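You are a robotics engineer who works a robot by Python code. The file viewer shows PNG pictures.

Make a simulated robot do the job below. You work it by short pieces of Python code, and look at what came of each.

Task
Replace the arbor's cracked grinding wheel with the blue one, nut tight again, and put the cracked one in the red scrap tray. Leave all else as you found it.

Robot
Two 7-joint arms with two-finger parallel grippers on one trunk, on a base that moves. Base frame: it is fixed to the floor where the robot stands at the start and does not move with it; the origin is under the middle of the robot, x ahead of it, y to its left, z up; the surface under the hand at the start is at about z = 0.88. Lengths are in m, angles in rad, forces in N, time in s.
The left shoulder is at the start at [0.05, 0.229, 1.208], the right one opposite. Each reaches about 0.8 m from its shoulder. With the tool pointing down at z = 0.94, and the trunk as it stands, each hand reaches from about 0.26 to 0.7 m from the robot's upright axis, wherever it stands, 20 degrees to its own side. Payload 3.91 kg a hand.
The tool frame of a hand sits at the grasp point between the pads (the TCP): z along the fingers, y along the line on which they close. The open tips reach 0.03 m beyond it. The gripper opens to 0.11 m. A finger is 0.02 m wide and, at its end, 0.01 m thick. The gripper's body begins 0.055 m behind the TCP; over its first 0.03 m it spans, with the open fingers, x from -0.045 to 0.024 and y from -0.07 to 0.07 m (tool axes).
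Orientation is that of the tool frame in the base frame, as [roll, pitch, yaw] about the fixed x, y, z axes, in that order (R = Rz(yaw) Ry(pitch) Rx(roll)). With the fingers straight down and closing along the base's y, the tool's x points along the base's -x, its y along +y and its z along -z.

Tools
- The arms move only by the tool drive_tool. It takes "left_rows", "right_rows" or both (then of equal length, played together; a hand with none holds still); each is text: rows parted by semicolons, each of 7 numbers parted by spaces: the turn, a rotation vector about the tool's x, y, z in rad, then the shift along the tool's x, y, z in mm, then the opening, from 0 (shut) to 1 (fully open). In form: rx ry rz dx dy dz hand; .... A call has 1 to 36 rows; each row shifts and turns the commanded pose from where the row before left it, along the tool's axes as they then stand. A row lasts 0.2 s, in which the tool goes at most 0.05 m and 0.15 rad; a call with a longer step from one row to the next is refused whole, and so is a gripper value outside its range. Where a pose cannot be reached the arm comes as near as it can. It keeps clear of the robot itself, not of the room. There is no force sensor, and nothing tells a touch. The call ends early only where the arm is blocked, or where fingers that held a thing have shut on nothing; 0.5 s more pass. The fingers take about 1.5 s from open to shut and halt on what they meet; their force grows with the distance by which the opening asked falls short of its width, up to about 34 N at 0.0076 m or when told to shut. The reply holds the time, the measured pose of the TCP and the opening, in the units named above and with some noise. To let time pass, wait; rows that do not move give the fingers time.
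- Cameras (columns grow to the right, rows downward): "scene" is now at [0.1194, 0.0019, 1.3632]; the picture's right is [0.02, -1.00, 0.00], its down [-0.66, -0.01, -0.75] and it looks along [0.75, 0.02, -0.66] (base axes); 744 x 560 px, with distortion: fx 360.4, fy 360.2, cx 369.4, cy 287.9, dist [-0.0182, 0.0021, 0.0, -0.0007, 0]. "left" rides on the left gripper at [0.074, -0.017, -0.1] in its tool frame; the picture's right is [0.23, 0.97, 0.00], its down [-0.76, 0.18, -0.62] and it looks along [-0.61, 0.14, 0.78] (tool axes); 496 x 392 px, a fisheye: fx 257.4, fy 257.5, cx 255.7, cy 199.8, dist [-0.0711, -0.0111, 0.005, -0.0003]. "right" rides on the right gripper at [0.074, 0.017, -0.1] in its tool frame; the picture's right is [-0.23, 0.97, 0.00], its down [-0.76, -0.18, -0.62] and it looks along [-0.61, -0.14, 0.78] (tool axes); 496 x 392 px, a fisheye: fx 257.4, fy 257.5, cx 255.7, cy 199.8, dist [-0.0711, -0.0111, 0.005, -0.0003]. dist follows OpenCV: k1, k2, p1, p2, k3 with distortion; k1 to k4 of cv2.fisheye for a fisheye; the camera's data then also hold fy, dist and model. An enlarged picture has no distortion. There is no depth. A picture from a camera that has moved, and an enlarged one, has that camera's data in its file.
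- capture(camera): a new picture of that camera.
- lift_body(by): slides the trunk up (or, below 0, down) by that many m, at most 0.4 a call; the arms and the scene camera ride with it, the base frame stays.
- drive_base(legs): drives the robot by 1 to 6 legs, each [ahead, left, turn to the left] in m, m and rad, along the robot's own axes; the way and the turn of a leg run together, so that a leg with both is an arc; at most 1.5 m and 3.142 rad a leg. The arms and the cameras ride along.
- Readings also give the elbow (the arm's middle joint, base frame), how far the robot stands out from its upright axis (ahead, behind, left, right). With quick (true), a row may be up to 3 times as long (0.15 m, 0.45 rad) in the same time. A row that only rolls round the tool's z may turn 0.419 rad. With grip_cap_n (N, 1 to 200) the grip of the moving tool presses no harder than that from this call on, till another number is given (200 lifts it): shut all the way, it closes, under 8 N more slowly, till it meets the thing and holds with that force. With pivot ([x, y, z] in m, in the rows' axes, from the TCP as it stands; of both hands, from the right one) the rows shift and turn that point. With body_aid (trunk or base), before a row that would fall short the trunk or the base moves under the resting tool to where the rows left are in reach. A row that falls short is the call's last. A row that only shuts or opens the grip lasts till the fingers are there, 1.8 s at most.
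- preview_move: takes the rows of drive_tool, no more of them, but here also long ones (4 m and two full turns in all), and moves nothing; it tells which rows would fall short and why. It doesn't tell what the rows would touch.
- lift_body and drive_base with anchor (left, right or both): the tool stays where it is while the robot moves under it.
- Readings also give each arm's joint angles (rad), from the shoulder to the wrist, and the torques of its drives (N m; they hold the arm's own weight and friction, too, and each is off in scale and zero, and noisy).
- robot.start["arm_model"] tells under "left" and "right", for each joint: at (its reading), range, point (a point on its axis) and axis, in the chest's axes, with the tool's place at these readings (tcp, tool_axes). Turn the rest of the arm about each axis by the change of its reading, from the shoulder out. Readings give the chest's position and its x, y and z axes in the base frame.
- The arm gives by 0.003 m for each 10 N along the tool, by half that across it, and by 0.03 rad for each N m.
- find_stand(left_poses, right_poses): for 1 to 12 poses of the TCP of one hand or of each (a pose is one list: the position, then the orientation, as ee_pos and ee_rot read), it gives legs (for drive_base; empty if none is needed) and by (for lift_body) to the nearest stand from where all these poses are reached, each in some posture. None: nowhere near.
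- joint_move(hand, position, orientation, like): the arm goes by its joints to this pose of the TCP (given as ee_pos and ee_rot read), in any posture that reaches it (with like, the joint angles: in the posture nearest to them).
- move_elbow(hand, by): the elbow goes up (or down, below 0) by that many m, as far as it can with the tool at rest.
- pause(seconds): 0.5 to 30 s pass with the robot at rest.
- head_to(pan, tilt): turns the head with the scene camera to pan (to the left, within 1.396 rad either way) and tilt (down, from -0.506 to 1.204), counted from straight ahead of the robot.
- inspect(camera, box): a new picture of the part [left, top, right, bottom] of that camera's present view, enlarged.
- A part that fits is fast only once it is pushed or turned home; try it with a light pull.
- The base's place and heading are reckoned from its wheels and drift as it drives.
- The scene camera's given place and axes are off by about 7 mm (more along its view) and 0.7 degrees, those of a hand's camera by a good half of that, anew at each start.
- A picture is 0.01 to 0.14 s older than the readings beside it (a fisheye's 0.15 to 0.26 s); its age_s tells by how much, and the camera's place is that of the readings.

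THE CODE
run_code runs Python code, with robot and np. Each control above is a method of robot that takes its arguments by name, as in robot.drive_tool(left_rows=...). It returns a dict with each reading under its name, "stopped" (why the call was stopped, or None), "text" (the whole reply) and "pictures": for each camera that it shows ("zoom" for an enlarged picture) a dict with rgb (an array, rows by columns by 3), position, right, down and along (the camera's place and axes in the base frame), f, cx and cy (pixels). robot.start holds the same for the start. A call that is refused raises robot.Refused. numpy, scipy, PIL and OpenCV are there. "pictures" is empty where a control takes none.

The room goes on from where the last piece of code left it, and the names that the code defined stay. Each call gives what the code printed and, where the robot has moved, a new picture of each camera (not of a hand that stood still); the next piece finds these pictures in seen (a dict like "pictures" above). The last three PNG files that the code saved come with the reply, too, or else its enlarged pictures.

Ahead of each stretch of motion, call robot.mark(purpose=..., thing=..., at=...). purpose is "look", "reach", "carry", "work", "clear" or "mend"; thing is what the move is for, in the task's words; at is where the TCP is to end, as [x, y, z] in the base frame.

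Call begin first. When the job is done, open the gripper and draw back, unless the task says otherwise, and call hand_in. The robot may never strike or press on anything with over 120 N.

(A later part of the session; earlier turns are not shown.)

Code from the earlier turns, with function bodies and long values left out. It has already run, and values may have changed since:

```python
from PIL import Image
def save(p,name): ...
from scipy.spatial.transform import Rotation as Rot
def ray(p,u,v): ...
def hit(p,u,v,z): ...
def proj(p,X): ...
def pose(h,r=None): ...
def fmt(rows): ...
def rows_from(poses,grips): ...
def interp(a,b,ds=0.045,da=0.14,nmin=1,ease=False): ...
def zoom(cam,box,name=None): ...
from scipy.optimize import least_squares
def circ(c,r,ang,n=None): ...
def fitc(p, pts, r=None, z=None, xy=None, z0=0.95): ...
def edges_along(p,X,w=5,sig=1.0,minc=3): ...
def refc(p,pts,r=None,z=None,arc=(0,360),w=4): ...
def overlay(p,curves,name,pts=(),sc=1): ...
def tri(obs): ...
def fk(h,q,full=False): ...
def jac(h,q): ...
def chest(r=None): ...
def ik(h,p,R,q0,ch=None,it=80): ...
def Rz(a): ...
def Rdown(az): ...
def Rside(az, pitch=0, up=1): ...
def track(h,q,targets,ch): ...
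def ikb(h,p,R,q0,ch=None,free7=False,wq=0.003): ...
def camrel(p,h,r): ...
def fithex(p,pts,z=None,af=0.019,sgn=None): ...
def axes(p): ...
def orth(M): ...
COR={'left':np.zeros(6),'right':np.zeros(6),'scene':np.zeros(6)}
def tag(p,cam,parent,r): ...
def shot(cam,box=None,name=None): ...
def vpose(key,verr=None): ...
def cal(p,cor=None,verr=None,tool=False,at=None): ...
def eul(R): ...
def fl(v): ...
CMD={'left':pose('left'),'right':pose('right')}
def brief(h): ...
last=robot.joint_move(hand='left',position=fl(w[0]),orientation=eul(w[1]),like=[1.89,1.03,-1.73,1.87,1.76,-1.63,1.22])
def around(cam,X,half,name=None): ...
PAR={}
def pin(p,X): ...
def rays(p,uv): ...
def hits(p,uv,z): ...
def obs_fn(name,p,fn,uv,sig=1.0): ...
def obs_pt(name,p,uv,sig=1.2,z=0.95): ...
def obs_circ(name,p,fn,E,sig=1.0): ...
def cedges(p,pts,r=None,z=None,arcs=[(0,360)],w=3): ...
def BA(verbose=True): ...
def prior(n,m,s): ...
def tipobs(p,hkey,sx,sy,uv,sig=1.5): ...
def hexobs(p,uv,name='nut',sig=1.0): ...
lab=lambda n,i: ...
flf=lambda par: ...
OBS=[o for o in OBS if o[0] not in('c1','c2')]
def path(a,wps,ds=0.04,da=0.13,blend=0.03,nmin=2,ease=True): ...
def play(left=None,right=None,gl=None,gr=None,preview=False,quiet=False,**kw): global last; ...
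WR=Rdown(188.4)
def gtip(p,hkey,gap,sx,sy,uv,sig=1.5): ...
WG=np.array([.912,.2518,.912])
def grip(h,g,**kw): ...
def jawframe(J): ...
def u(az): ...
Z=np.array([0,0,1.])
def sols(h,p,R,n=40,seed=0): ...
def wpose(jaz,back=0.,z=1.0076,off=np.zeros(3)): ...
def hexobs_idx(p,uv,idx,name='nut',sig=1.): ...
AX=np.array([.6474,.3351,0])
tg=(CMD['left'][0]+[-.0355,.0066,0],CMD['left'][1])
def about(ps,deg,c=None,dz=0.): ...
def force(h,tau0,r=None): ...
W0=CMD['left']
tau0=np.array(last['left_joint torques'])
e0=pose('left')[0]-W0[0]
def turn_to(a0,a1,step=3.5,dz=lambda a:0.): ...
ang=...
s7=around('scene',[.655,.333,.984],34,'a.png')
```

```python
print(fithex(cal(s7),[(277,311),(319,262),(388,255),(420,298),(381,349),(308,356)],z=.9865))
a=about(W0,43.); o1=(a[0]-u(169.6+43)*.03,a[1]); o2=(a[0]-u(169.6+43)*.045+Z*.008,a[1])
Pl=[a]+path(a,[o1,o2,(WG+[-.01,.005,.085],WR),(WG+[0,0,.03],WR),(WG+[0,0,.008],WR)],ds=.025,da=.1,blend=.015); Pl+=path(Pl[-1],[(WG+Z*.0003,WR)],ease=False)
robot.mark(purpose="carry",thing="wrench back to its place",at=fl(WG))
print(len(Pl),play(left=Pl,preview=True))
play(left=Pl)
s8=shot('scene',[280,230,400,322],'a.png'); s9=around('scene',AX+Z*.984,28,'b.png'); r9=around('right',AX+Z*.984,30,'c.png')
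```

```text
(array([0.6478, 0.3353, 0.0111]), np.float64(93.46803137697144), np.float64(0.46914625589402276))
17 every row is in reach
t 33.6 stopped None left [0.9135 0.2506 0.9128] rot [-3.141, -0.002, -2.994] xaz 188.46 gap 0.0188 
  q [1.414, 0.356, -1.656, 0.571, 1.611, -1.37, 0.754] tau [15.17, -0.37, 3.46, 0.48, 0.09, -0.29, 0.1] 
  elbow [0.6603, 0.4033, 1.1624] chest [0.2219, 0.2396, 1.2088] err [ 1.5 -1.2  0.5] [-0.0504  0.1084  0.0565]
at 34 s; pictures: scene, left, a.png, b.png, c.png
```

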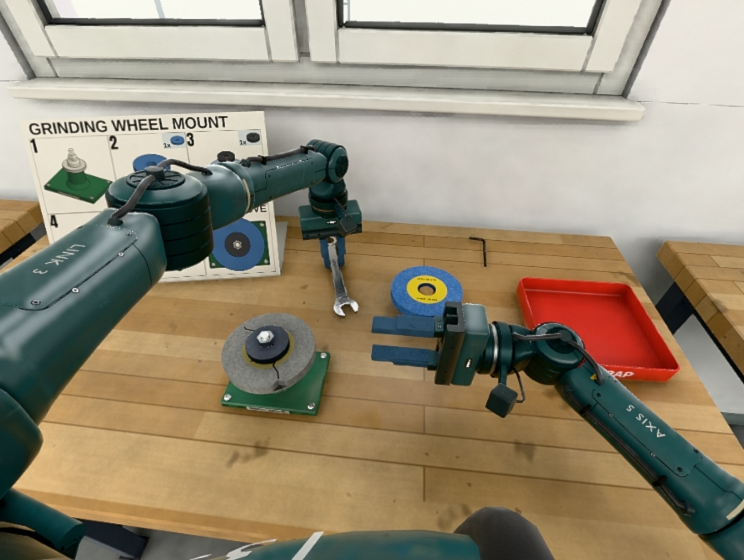

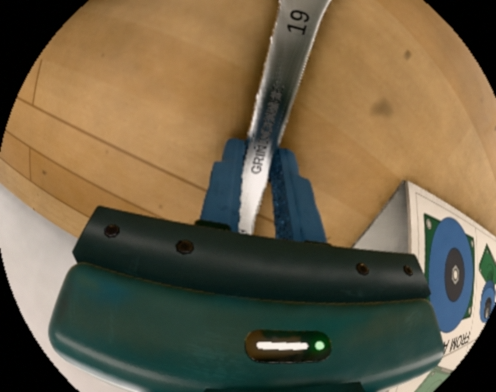

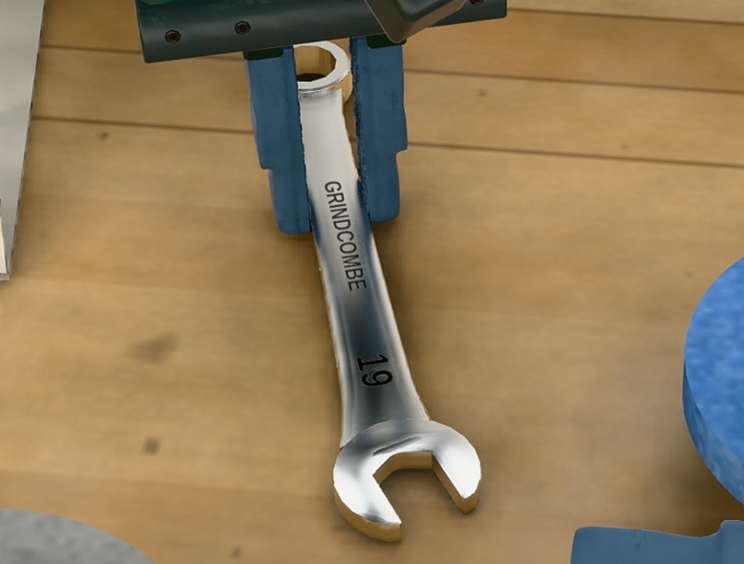

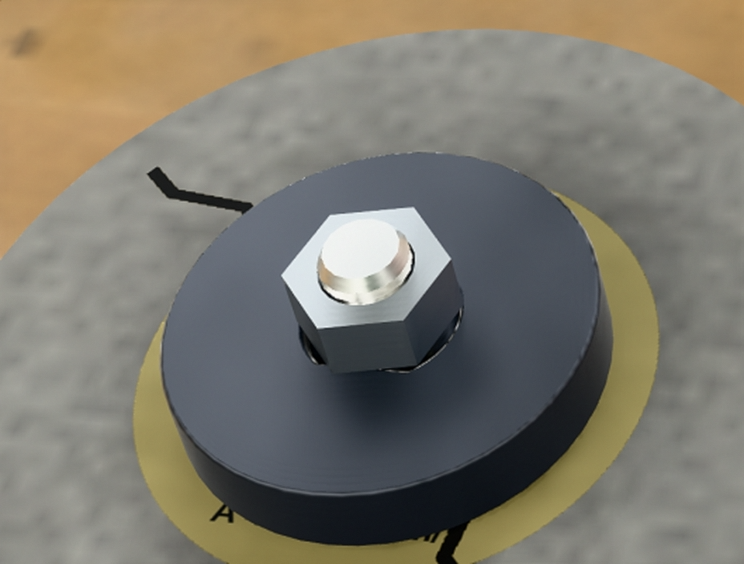

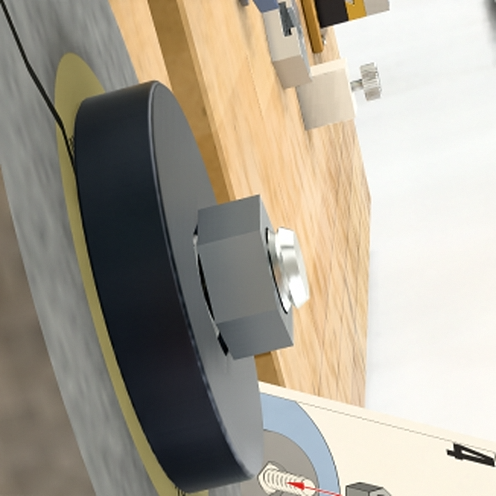

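```python
h9=fithex(cal(s9),[(282,277),(329.5,215),(414,207),(452.5,259.5),(405.5,321),(318,328.5)],z=.9865); print(h9)
NA=h9[1]%60-60; print(NA)
robot.mark(purpose="clear",thing="wrench",at=fl(WG+Z*.06))
grip('left',.36,quiet=True)
NP=AX+Z*1.026
Pl=path(CMD['left'],[(WG+Z*.03,WR),(WG+[-.05,.015,.10],Rdown(150)),([.75,.31,1.05],Rdown(60)),(NP+Z*.015,Rdown(NA)),(NP,Rdown(NA))],ds=.03,da=.22,blend=.02)
print(len(Pl),play(left=Pl,preview=True))
robot.mark(purpose="reach",thing="nut",at=fl(AX+Z*1.008))
try: play(left=Pl)
except robot.Refused as e:
    print(e)
    Pl=path(CMD['left'],[(WG+Z*.03,WR),(WG+[-.05,.015,.10],Rdown(150)),([.75,.31,1.05],Rdown(60)),(NP+Z*.015,Rdown(NA)),(NP,Rdown(NA))],ds=.03,da=.145,blend=.02); play(left=Pl)
l10=around('left',AX+Z*.986,55,'a.png'); s10=around('scene',AX+Z*.99,36,'b.png'); r10=around('right',AX+Z*.99,40,'c.png')
```

```text
(array([0.6476, 0.3351, 0.011 ]), np.float64(93.74516313554427), np.float64(0.5982963933929961))
-26.254836864455726
21 every row is in reach
row 3 steps farther than a row can; nothing moved
t 40.8 stopped None left [0.6471 0.3342 1.0259] rot [-3.141, 0.002, -0.462] xaz 333.53 gap 0.0399 
  q [1.679, 1.143, -1.663, 2.211, 1.613, -1.552, -2.15] tau [7.36, -0.86, 5.77, 0.77, -0.08, -0.05, 0.11] 
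  elbow [0.5941, 0.6324, 1.218] chest [0.2214, 0.2385, 1.2071] err [-0.3 -0.9 -0.1] [ 0.0813  0.0876 -0.2158]
at 41 s; pictures: scene, left, a.png, b.png, c.png
```

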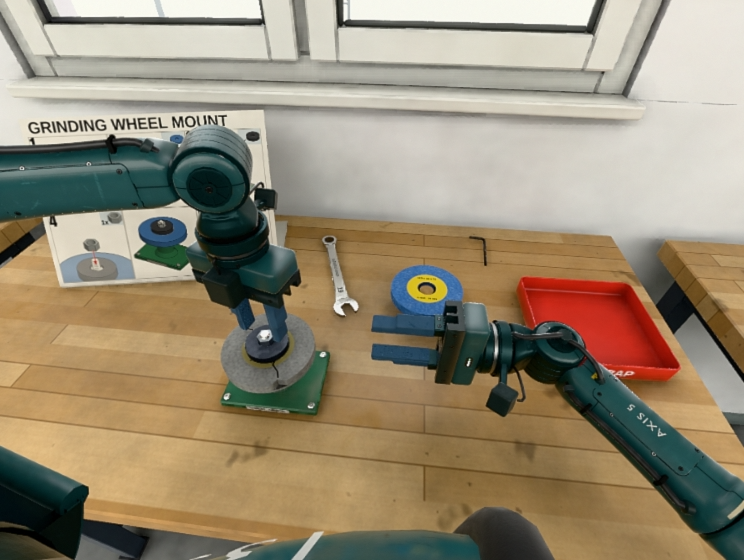

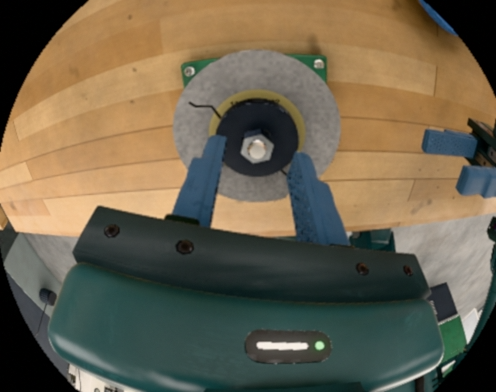

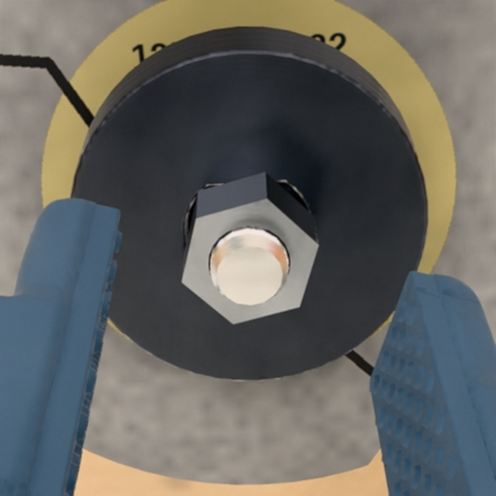

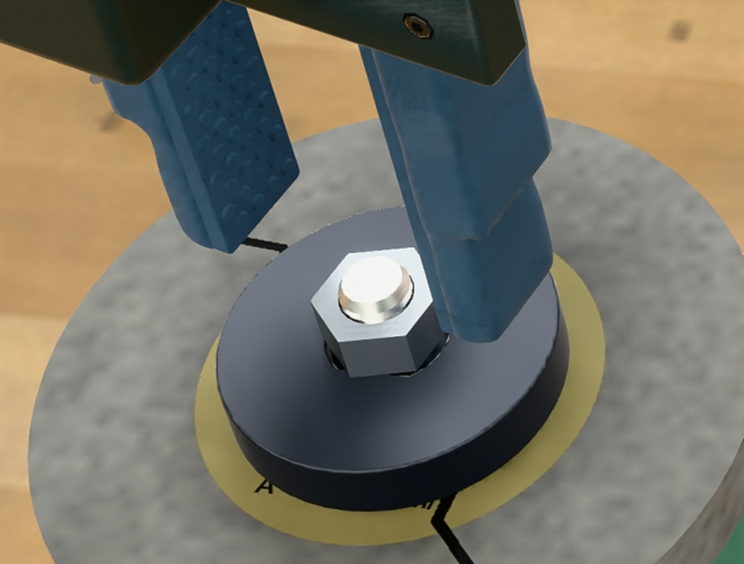

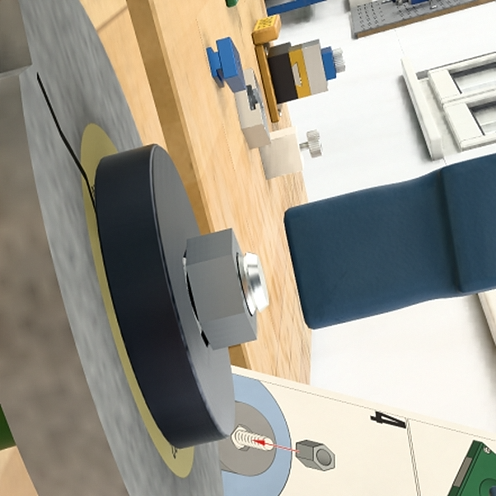

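```python
prior('nut2',[.6475,.3351,.9865,np.radians(93.7),.011],[1,1,1,1,.0001])
hexobs(l10,[(267,198),(318,243),(301,306),(234,324),(181,281),(196,217)],'nut2')
hexobs_idx(s10,[(311,301),(347,252),(413,248),(406,335),(339,342)],[0,5,4,2,1],'nut2')
hexobs_idx(r10,[(232,227),(237,255),(249,313),(257,341)],[1,2,3,4],'nut2')
k=l10['key']; g=.0399
gtip(l10,k,g,1,-1,(121,209));gtip(l10,k,g,1,1,(410,272));gtip(l10,k,g,-1,1,(370,377));gtip(s10,k,g,1,-1,(300,172));gtip(s10,k,g,-1,-1,(231,254))
OBS.append(('coax',l10,lambda q,par,ve:(par['nut2'][:3]-par['nut'][:3]-[0,0,.0002])/.0003))
BA(False); print(PAR['nut'],PAR['nut2'],PAR['tip'],COR)
P,R=vpose(k); print('tool',P,CMD['left'][0],R[:,2],'nut in tool',R.T@(PAR['nut2'][:3]-P))
print(pin(cal(r10),[P+R@np.array([x,.027,.03]) for x in (-.01,.01)]))
```

```text
cost 83.20517784493035
[('tip', ('scene', 12.5), 2.5), ('nut', ('left', 8.2), 4.7), ('nut', ('left', 12.5), 2.5), ('nut', ('right', 20.8), 4.1), ('nut2', ('left', 40.8), 2.6), ('nut2', ('scene', 40.8), 2.6), ('nut2', ('right', 40.8), 4.3), ('gtip', ('left', 40.8), 2.8)]
[0.6477 0.3349 0.9861 1.9182 0.0109] [0.6477 0.3349 0.9862 1.6355 0.0109] [0.0096 0.0555 0.0291] {'left': array([-0.0009, -0.0016, -0.0045, -0.0041, -0.0002,  0.0038]), 'right': array([-0.0065,  0.0014,  0.0042, -0.0008,  0.0006,  0.0027]), 'scene': array([ 0.0021, -0.0032,  0.0033, -0.0057,  0.0004, -0.0032])}
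tool [0.6479 0.3344 1.0269] [0.6474 0.3351 1.026 ] [-0.0021  0.0008 -1.    ] nut in tool [-0.0002 -0.0004  0.0407]
[[272.2632 212.285 ]
 [296.6294 327.1349]]
at 41 s; pictures: none, as the robot has not moved
```

```python
NC=np.array([.6473,.3355,0]); NZ=1.0072; XA=NA
def roll(a1,dz=0.,step=.40,g=None,xy=None,**kw):
    global XA
    d=np.radians(a1-XA); n=int(np.ceil(abs(d)/step))+1; v=np.ones(n); v[0]=v[-1]=.5; t=np.cumsum(v)/v.sum(); p=CMD['left'][0]
    Pl=[(p+Z*dz*s,Rdown(XA+(a1-XA)*s)) for s in t]
    try: play(left=Pl,gl=g,**kw)
    except robot.Refused as e:
        print('refused:',e); play(left=Pl,gl=g,quick=True,**kw)
    XA=a1
play(left=path(CMD['left'],[(NC+Z*NZ,Rdown(NA))],ds=.02),quiet=True)
grip('left',0,grip_cap_n=16)
NB=[205,100,315,210]
l11=shot('left',NB,'a.png')
robot.mark(purpose="work",thing="unscrew the nut",at=fl(NC+Z*(NZ+.0015)))
roll(NA+270,dz=.0015)
l12=shot('left',NB,'b.png'); r12=around('right',AX+Z*.99,40,'c.png')
```

```text
t 43.5 stopped None left [0.6483 0.3351 1.0088] rot [3.141, 0.004, -0.462] xaz 333.53 gap 0.0186 
  q [1.637, 1.147, -1.682, 2.211, 1.566, -1.513, -2.15] tau [7.47, 0.39, 5.92, -0.54, -0.59, -0.51, 0.02] 
  elbow [0.5911, 0.6325, 1.2166] chest [0.2213, 0.2382, 1.2071] err [ 1.  -0.4  1.6] [ 0.0713  0.2204 -0.2157]
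t 46.5 stopped None left [0.6464 0.3329 1.0077] rot [3.137, -0.006, -2.03] xaz 243.69 gap 0.0186 
  q [1.628, 1.148, -1.672, 2.213, 1.567, -1.515, 2.566] tau [7.44, 0.32, 5.99, 0.03, -0.69, -0.36, 0.1] 
  elbow [0.5916, 0.6313, 1.2145] chest [0.2212, 0.2389, 1.2071] err [-0.9 -2.6 -1. ] [-0.1917  0.3882 -0.0564]
at 46 s; pictures: scene, left, a.png, b.png, c.png
```

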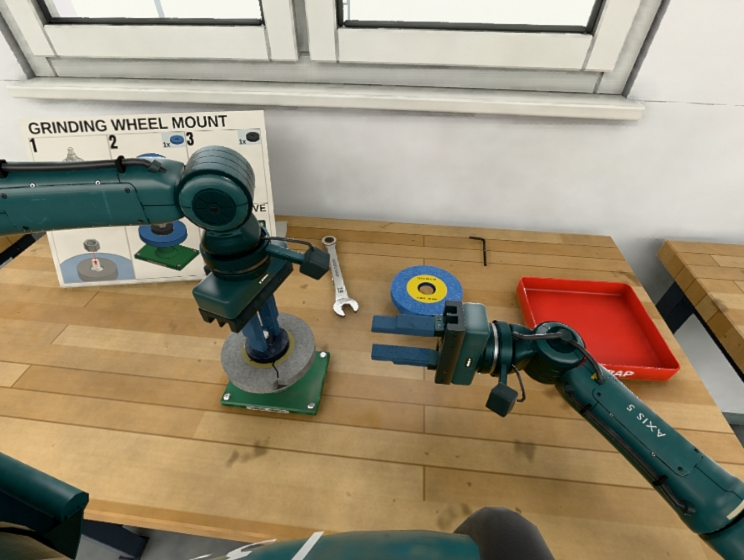

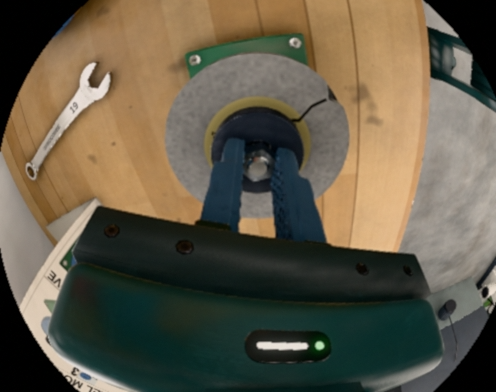

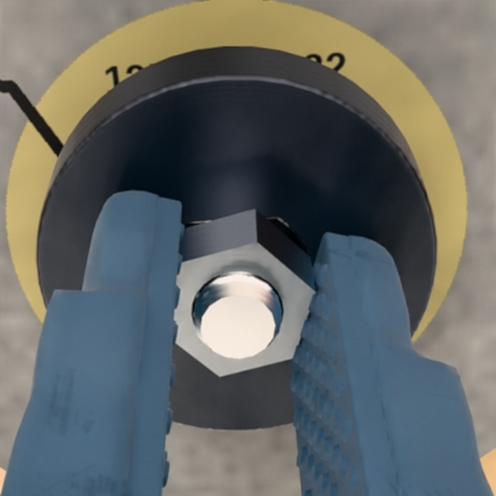

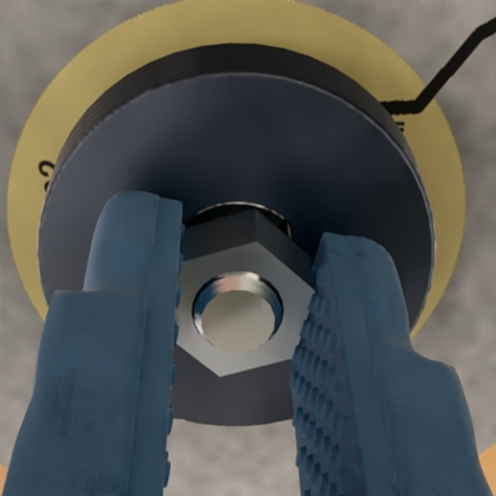

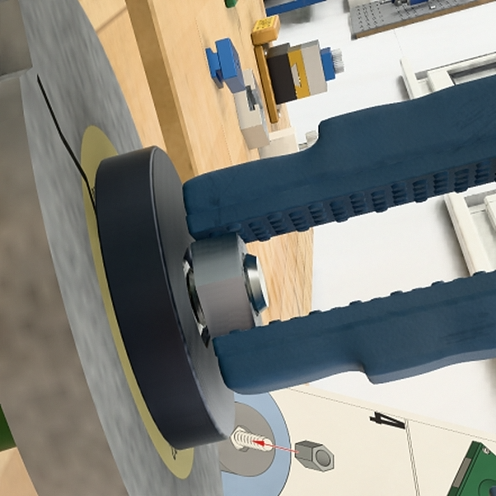

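```python
PIT=.00175; HI=NA+270; LO=HI-300; RB=None
def stroke_off(dz=PIT*300/360):
    grip('left',.26,quiet=True); roll(LO,quiet=True); t0=np.array(last['left_joint torques'])
    grip('left',0,quiet=True); F1=force('left',t0)[0]; g1=last['left_finger_gap']
    assert .0175<g1<.020 and not last['stopped']
    roll(HI,dz=dz,quiet=True); F2=force('left',t0)[0]
    print(last['time_s'],'gap',g1,last['left_finger_gap'],'F',np.round(F1,1),np.round(F2,1),'z',CMD['left'][0][2],last['left_joint angles'][6],last['left_joint torques'][4:])
    assert not last['stopped']
def montage(ps,name,cols=None):
    ims=[p['rgb'] if isinstance(p,dict) else p for p in ps]; cols=cols or len(ims); ims+= [np.zeros_like(ims[0])]*(-len(ims)%cols)
    Image.fromarray(np.vstack([np.hstack(ims[i:i+cols]) for i in range(0,len(ims),cols)])).save(name)
Ls=[];Rs=[]
for i in range(4):
    stroke_off(); Ls.append(shot('left',NB)); Rs.append(around('right',AX+Z*.99,30))
montage(Ls,'a.png',2); montage(Rs,'b.png',2)
```

```text
55.1 gap 0.0186 0.0182 F [2.6 4.9 1.1] [1.9 3.3 1.2] z 1.0101583333333335 2.569 [-0.56, -0.55, 0.11]
63.6 gap 0.0182 0.0187 F [4.7 2.6 0.9] [ 6.6 -0.6  1. ] z 1.0116166666666668 2.569 [-0.86, -0.63, 0.11]
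72.3 gap 0.0187 0.0187 F [2.4 2.8 0.2] [2.3 1.1 2.6] z 1.0130750000000002 2.571 [-0.6, -0.7, 0.13]
80.8 gap 0.0186 0.0183 F [ 4.1  4.5 -0.3] [ 3.6  3.  -0.2] z 1.0145333333333335 2.564 [-0.67, -0.34, 0.1]
at 81 s; pictures: scene, left, a.png, b.png
```

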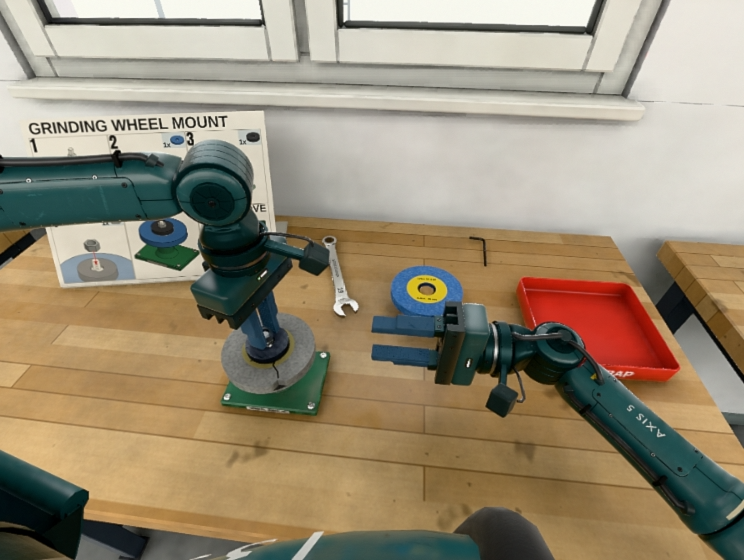

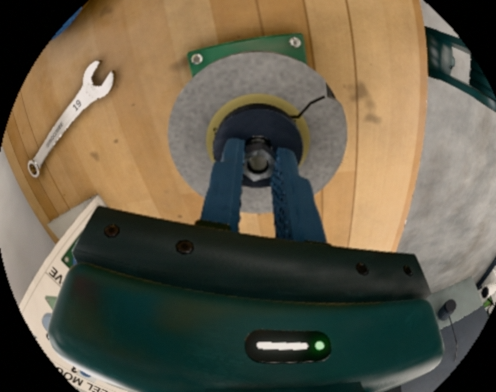

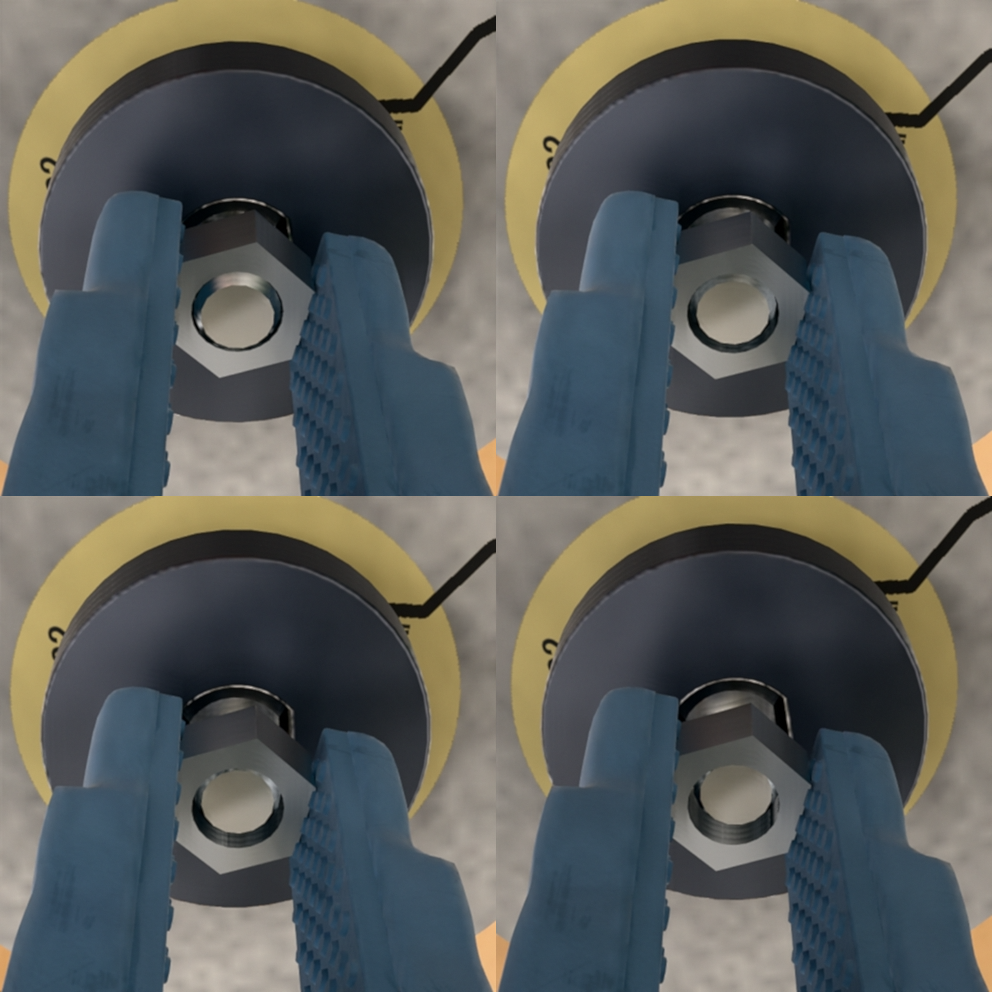

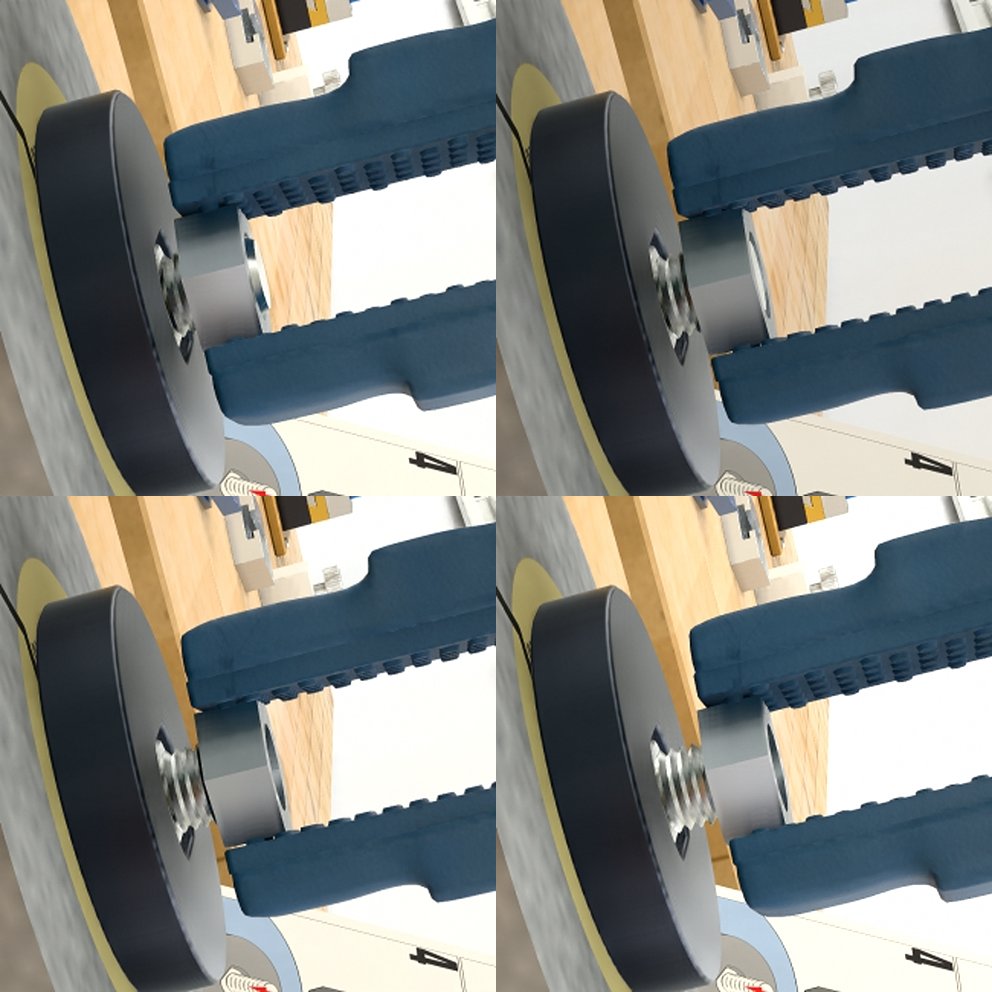

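```python
def roll(a1,dz=0.,step=.40,g=None,dxy=np.zeros(3),**kw):
    global XA
    d=np.radians(a1-XA); n=int(np.ceil(abs(d)/step))+1; v=np.ones(n); v[0]=v[-1]=.5; t=np.cumsum(v)/v.sum(); p=CMD['left'][0]
    play(left=[(p+(Z*dz+dxy)*s,Rdown(XA+(a1-XA)*s)) for s in t],gl=g,**kw); XA=a1
def stroke(start,end,dz,back=np.zeros(3)):
    grip('left',.26,quiet=True); roll(start,dxy=np.array(back),quiet=True); t0=np.array(last['left_joint torques'])
    grip('left',0,quiet=True); F1=force('left',t0)[0]; g1=last['left_finger_gap']
    assert .0175<g1<.020 and not last['stopped'], g1
    roll(end,dz=dz,quiet=True); F2=force('left',t0)[0]
    print(last['time_s'],'gap',g1,last['left_finger_gap'],'F',np.round(F1,1),np.round(F2,1),'z',CMD['left'][0],last['left_joint angles'][6],last['left_joint torques'][4:])
    assert not last['stopped']
    return t0
Ls=[Ls[-1]];Rs=[Rs[-1]]
for i in range(3):
    t0=stroke(LO,HI,PIT*300/360,back=[-.0005,-.0004,-.0003] if i==0 else [0,0,0]); Ls.append(shot('left',NB)); Rs.append(around('right',AX+Z*.99,30))
montage(Ls,'a.png',2); montage(Rs,'b.png',2)
```

```text
89.8 gap 0.0185 0.0185 F [ 0.6  0.7 -0.2] [0.9 1.2 0.8] z [0.6468 0.3351 1.0157] 2.566 [0.02, -0.14, 0.09]
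98.4 gap 0.0186 0.0183 F [0.1 0.4 0.1] [ 1.2 -0.7  0.8] z [0.6468 0.3351 1.0172] 2.569 [-0.03, -0.2, 0.11]
107.1 gap 0.0185 0.0185 F [-0.8  0.3  0.3] [ 0.7 -0.3  0.2] z [0.6468 0.3351 1.0186] 2.569 [-0.06, -0.13, 0.02]
at 107 s; pictures: scene, left, a.png, b.png
```

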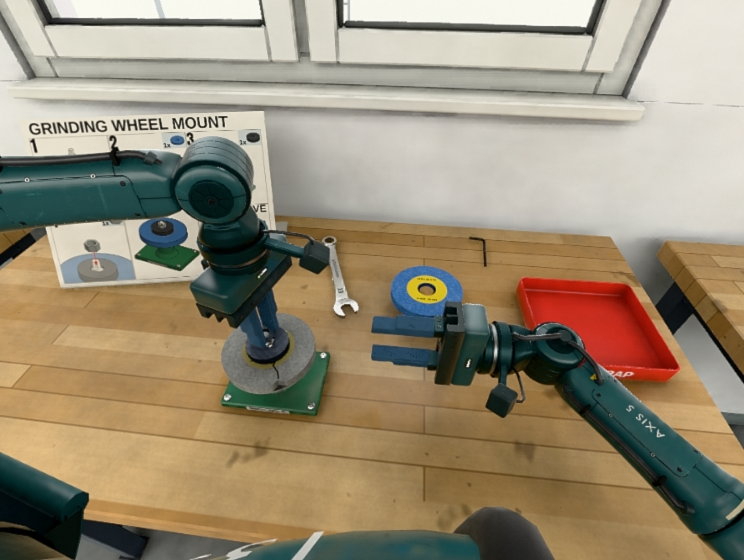

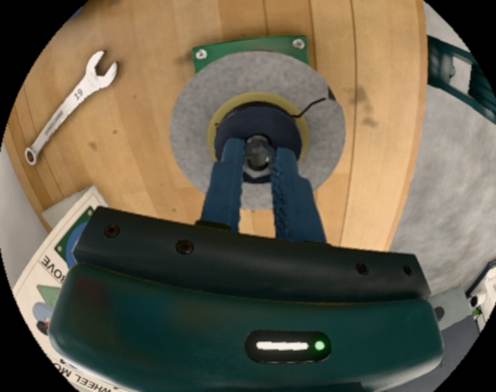

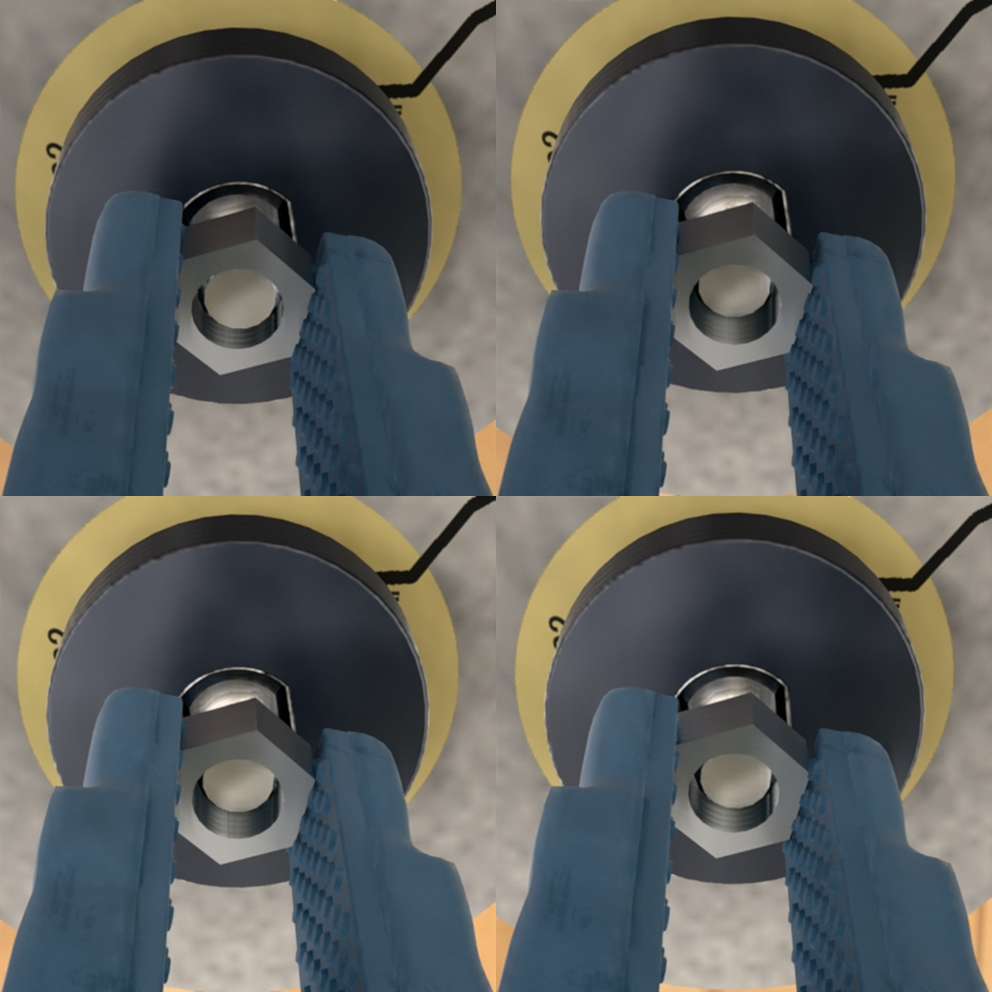

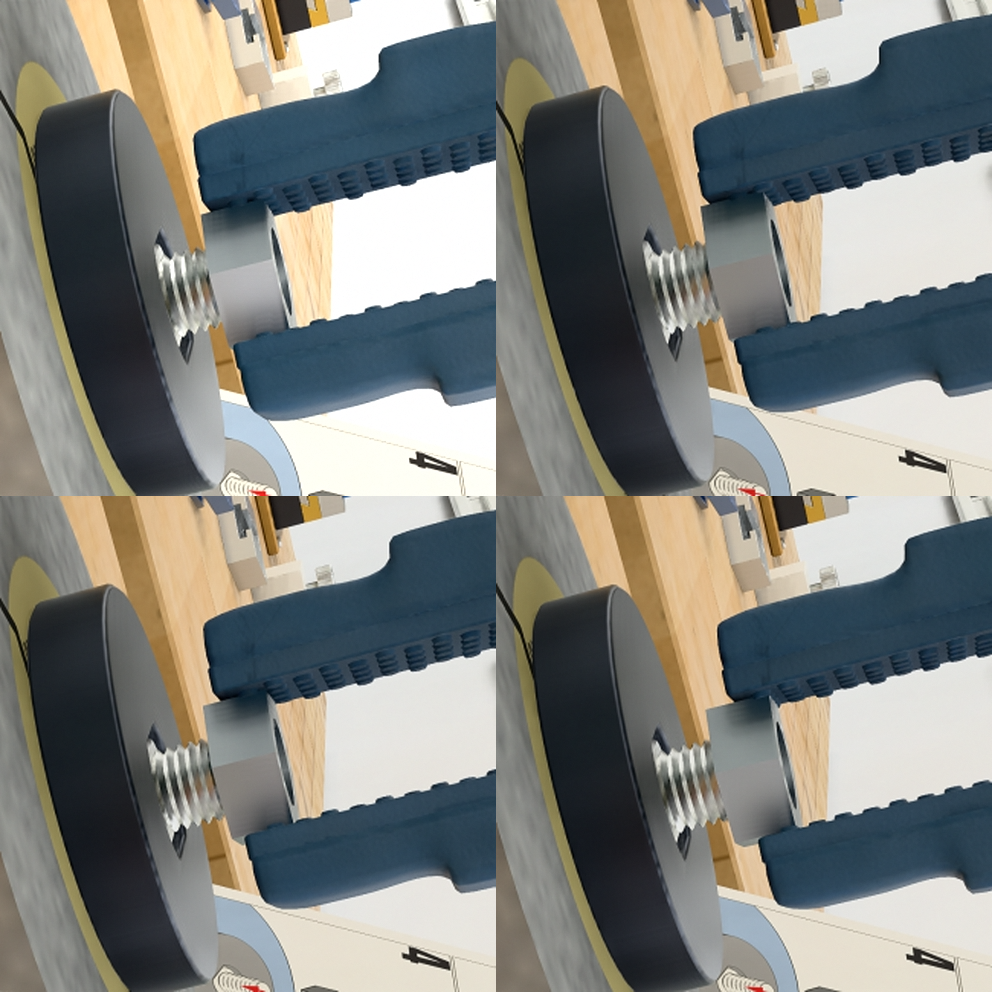

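```python
NFREE=CMD['left']; l_free=Ls[-1]; r_free=Rs[-1]; r_s5=Rs[0]; NC=NFREE[0]*[1,1,0]; RH=NFREE[1]
def nut_in_tool(p,uv):
    q=cal(p,tool=True); best=None
    for sg in (1,-1):
        f=lambda x:(pin(q,circ(x[:3],.01092,x[3]+sg*np.array([k for k,_ in uv])*np.pi/3))-np.array([v for _,v in uv])).ravel()
        s=least_squares(f,[0,0,.022,0])
        if best is None or s.cost<best.cost: best=s
    return best.x[:3]*1000,np.degrees(best.x[3]),best.cost
print(nut_in_tool(l11,[(0,(258,243)),(1,(315,290)),(3,(219,376))]))
print(nut_in_tool(l_free,[(0,(257,230)),(1,(312,275)),(3,(220,361))]))
NT=np.array([.70,.51,0])
robot.mark(purpose="carry",thing="nut",at=fl(NT+Z*.915))
play(left=path(CMD['left'],[(NFREE[0]+Z*.003,RH)],ease=False)); F=force('left',t0)[0]; print(F)
assert abs(F[2])<4 and last['left_finger_gap']>.017
play(left=path(CMD['left'],[(NC+Z*1.045,RH),(NT+[-.008,-.03,1.03],RH),(NT+Z*.98,RH),(NT+Z*.922,RH)],ds=.028,blend=.02))
l13=shot('left',NB,'a.png'); s13=around('scene',NT+Z*.89,28,'b.png'); s14=around('scene',AX+Z*.98,28,'c.png'); r14=around('right',AX+Z*.98,30,'r14.png'); save(l13,'a.png')
```

```text
(array([-1.0848,  0.0372, 21.5254]), np.float64(0.41830729486219775), np.float64(2.759683797736629))
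(array([-1.7268,  0.2129, 26.4977]), np.float64(-0.12550526724304348), np.float64(4.44183680446839))
t 107.8 stopped None left [0.6473 0.3353 1.0213] rot [-3.14, 0.0, -2.031] xaz 243.63 gap 0.0185 
  q [1.635, 1.148, -1.634, 2.217, 1.588, -1.552, 2.566] tau [7.76, -1.33, 5.92, 0.54, 0.02, -0.13, 0.05] 
  elbow [0.595, 0.6321, 1.2163] chest [0.222, 0.239, 1.2085] err [ 0.5     0.2    -0.3083] [-0.0404 -0.0818 -0.1129]
[ 0.0156 -0.0952  1.1282]
t 110.9 stopped None left [0.7004 0.509  0.922 ] rot [-3.14, 0.002, -2.031] xaz 243.63 gap 0.0185 
  q [1.449, 1.557, -1.766, 1.983, 1.436, -1.279, 1.944] tau [4.46, 1.1, 5.94, 1.3, -0.11, 0.03, 0.04] 
  elbow [0.4938, 0.7078, 1.201] chest [0.2212, 0.24, 1.2072] err [ 0.4 -1.  -0. ] [ 0.0623 -0.1326 -0.113 ]
at 111 s; pictures: scene, left, c.png, r14.png, a.png
```

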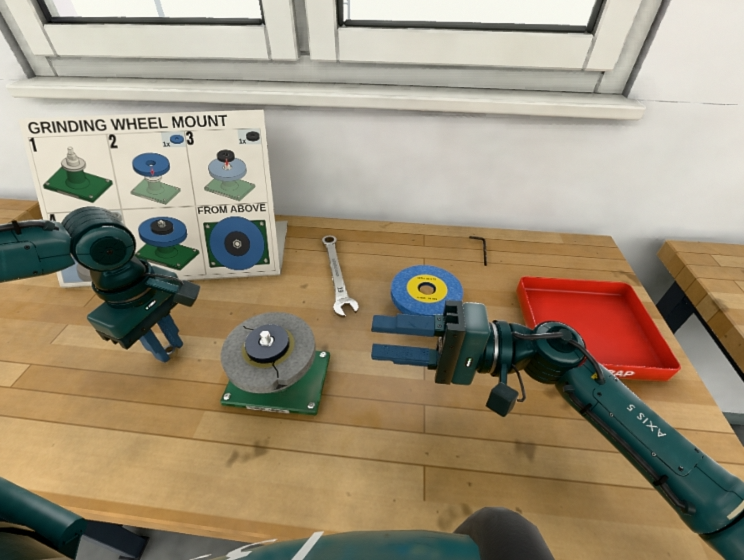

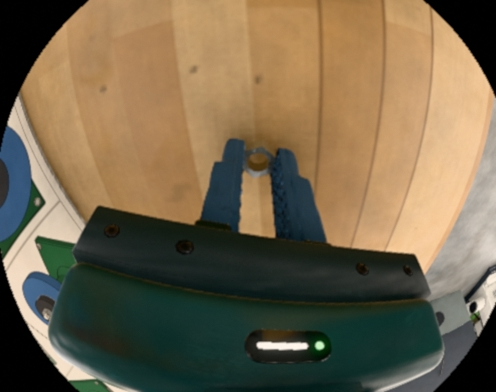

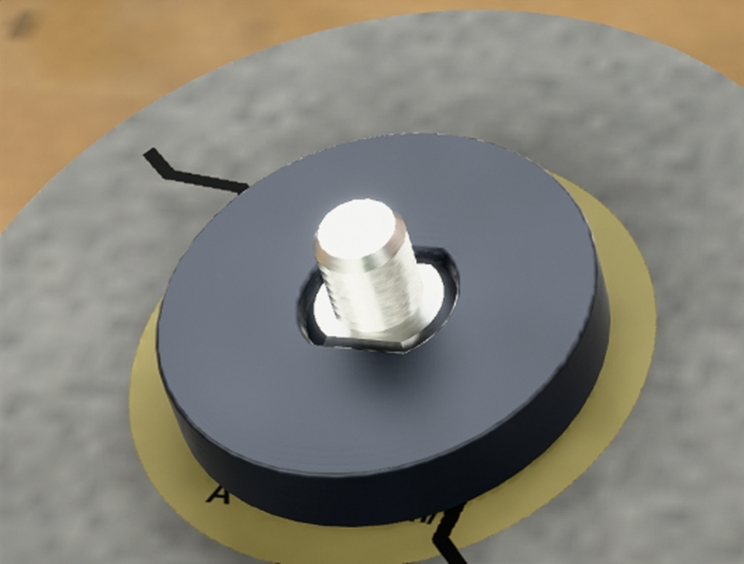

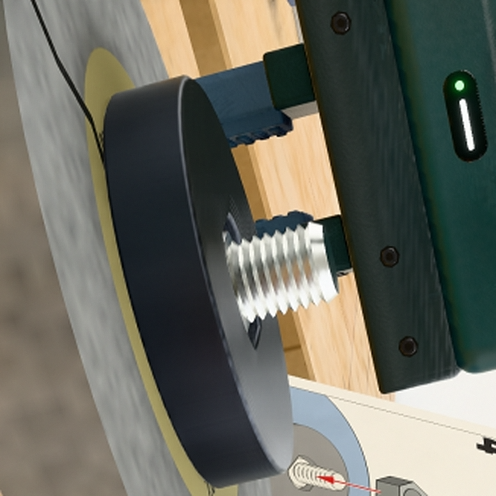

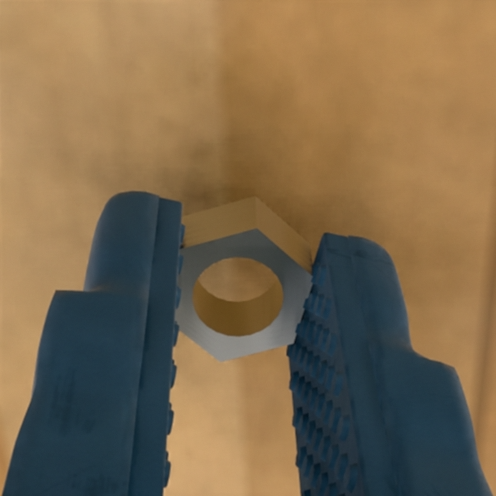

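```python
t0=np.array(last['left_joint torques'])
play(left=path(CMD['left'],[(NT+Z*.9143,RH)],ds=.004,ease=False)); print(force('left',t0))
NPUT=CMD['left']; l15=shot('left',NB)
robot.mark(purpose="clear",thing="nut",at=fl(NT+Z*.98))
grip('left',.32,quiet=True); l16=shot('left',NB)
FZ=.9962
robot.mark(purpose="reach",thing="flange",at=fl(NC+Z*FZ))
play(left=path(CMD['left'],[(NT+Z*.98,RH),(NT+[-.008,-.025,1.035],RH),(NC+Z*1.04,RH),(NC+Z*FZ,RH)],ds=.03,blend=.016),gl=[.32,.32,.4,.5,.6,.68])
l17=shot('left',NB); montage([l15,l16,l17],'a.png'); r17=around('right',AX+Z*.98,50,'b.png')
```

```text
t 111.6 stopped None left [0.7002 0.5108 0.9151] rot [-3.141, 0.002, -2.031] xaz 243.63 gap 0.0185 
  q [1.433, 1.55, -1.777, 1.976, 1.426, -1.258, 1.948] tau [4.49, 0.69, 5.89, 1.32, -0.1, 0.03, 0.08] 
  elbow [0.4971, 0.7075, 1.2005] chest [0.2212, 0.24, 1.2072] err [0.2 0.8 0.8] [ 0.0877 -0.0812 -0.1129]
(array([ 0.6247, -0.9258, -0.4678]), array([0.173 , 0.1136, 0.0396]))
t 115.2 stopped None left [0.6472 0.3338 0.9963] rot [-3.139, -0.001, -2.031] xaz 243.63 gap 0.0744 
  q [1.606, 1.145, -1.696, 2.217, 1.525, -1.487, 2.571] tau [7.13, -0.42, 5.64, 1.24, -0.14, 0.01, 0.11] 
  elbow [0.5928, 0.6307, 1.2148] chest [0.2203, 0.2389, 1.2084] err [ 0.4 -1.3  0.1] [-0.1172 -0.1078 -0.1128]
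at 115 s; pictures: scene, left, a.png, b.png
```

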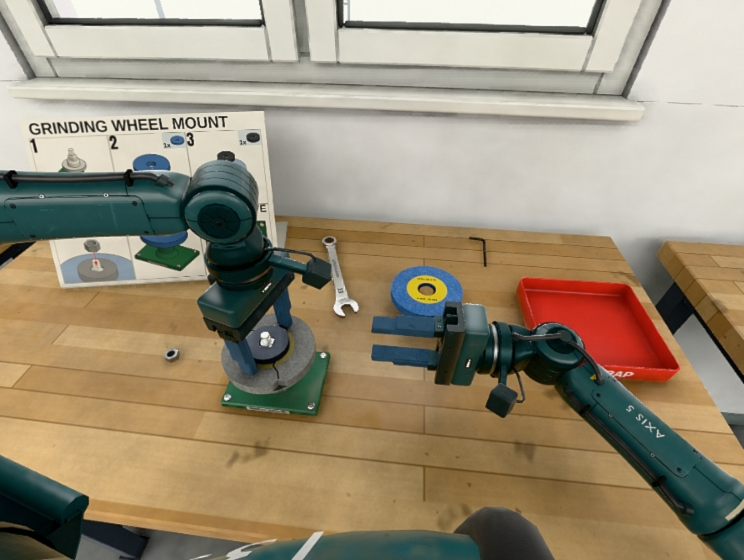

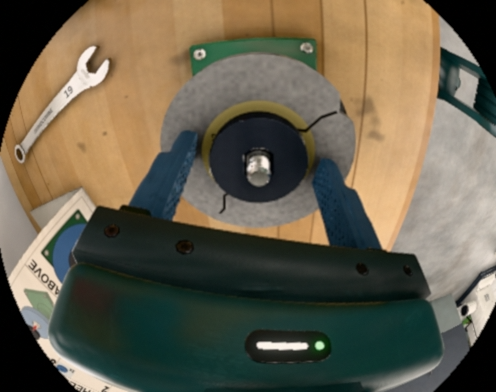

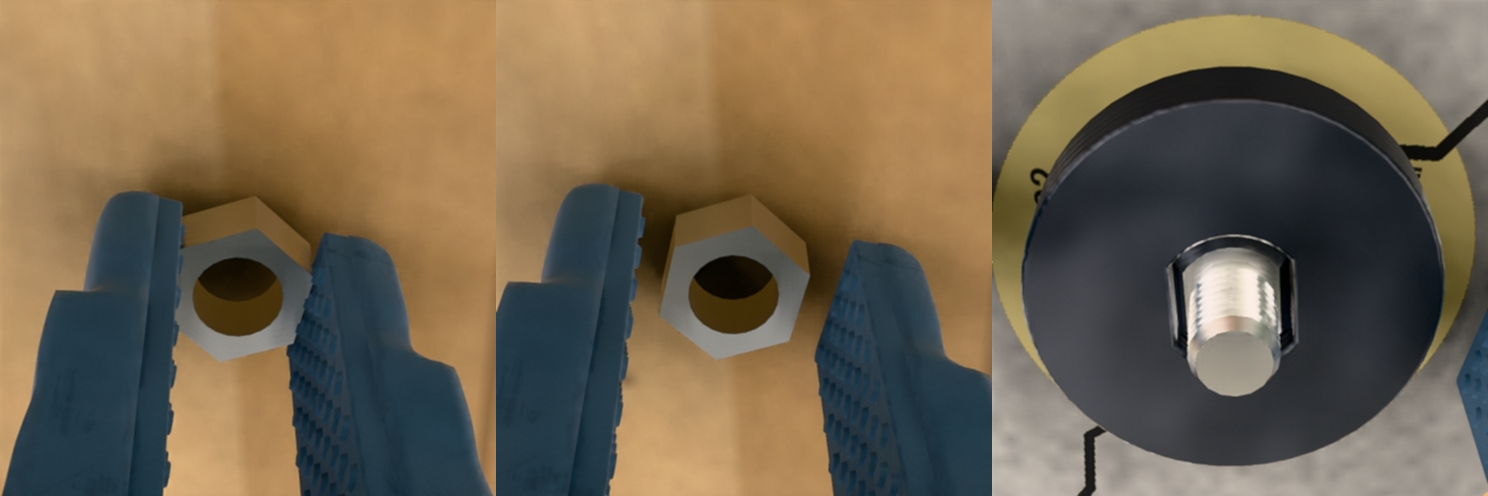

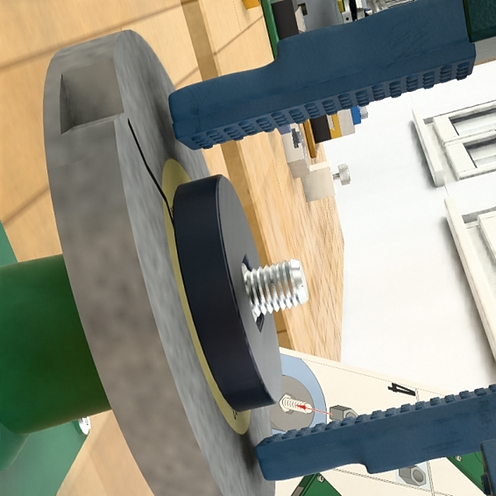

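```python
grip('left',0,grip_cap_n=25); FG=CMD['left']; l18=shot('left',NB)
PARK=(np.array([.672,.415,1.11]),RH)
robot.mark(purpose="carry",thing="flange",at=fl(PARK[0]))
Pl=path(CMD['left'],[(NC+Z*(FZ+.012),RH)],ds=.004,ease=False); Pl+=path(Pl[-1],[(NC+Z*(FZ+.05),RH),PARK],ds=.022,blend=.02)
play(left=Pl)
l19=shot('left',NB); l20=around('left',AX+Z*.96,42); montage([l18,l19,l20],'a.png'); r20=around('right',AX+Z*.96,60,'b.png'); s20=around('scene',AX+Z*.965,50,'c.png')
GP=np.array([[x,y,z] for x in (-.045,.024) for y in (-.062,.062) for z in (-.055,-.11)]+[[x,y,.03] for x in (-.01,.01) for y in (-.035,.035)]+[[.1,.017,-.1],[.08,.04,-.1],[.08,-.005,-.1]])
tgt=(AX+Z*1.0-u(80)*.165,Rside(80)); qx=ik('right',*tgt,[.85,.45,-1.3,1.59,2.6,-.7,-.1]); print(qx)
c,C=chest()
for t in np.linspace(0,1,11):
    q=np.array(last['right_joint angles'])*(1-t)+qx[0]*t; Pf,Rf,pts,_=fk('right',q,True); G=(C@(Pf+GP@Rf.T).T).T+c; print(C@Pf+c,'lowest',G[G[:,2].argmin()])
```

```text
t 116.1 stopped None left [0.6473 0.3338 0.9962] rot [-3.139, -0.003, -2.031] xaz 243.63 gap 0.0573 
  q [1.606, 1.145, -1.695, 2.217, 1.525, -1.487, 2.571] tau [7.33, -1.24, 5.68, 0.69, 0.07, -0.08, 0.04] 
  elbow [0.5928, 0.6307, 1.2148] chest [0.2203, 0.239, 1.2084] err [ 0.5 -1.3 -0. ] [-0.2199 -0.057  -0.1127]
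t 118.9 stopped None left [0.6721 0.4162 1.1106] rot [-3.14, -0.002, -2.034] xaz 243.46 gap 0.0575 
  q [1.798, 1.361, -1.496, 2.129, 1.772, -1.794, 2.29] tau [6.96, -2.51, 6.46, -0.51, -0.04, -0.09, 0.1] 
  elbow [0.5401, 0.6818, 1.228] chest [0.2205, 0.239, 1.2084] err [0.1 1.2 0.6] [-0.1432 -0.0308 -0.2847]
(array([ 0.878 ,  0.4567, -1.3024,  1.584 ,  2.5964, -0.7274, -0.0903]), np.float64(1.0740800697162534e-06), array([ 0.3416, -0.1875,  1.0294]))
[0.6172 0.1664 0.9994] lowest [0.5842 0.1163 0.9374]
[0.642  0.1572 1.0433] lowest [0.6202 0.0697 0.944 ]
[0.673  0.1374 1.0679] lowest [0.599  0.0876 0.9678]
[0.7044 0.1154 1.0703] lowest [0.6855 0.024  0.9741]
[0.7292 0.099  1.0527] lowest [0.6625 0.046  0.9492]
[0.7414 0.0934 1.0223] lowest [0.6706 0.0157 0.9484]
[0.7377 0.1004 0.9892] lowest [0.6786 0.0046 0.9162]
[0.7183 0.118  0.9639] lowest [0.6445 0.0253 0.8849]
[0.6873 0.1408 0.9551] lowest [0.5805 0.0694 0.8936]
[0.6514 0.1615 0.9674] lowest [0.6418 0.0952 0.913 ]
[0.6187 0.1726 1.    ] lowest [0.6439 0.0565 0.938 ]
at 119 s; pictures: scene, left, a.png, b.png, c.png
```

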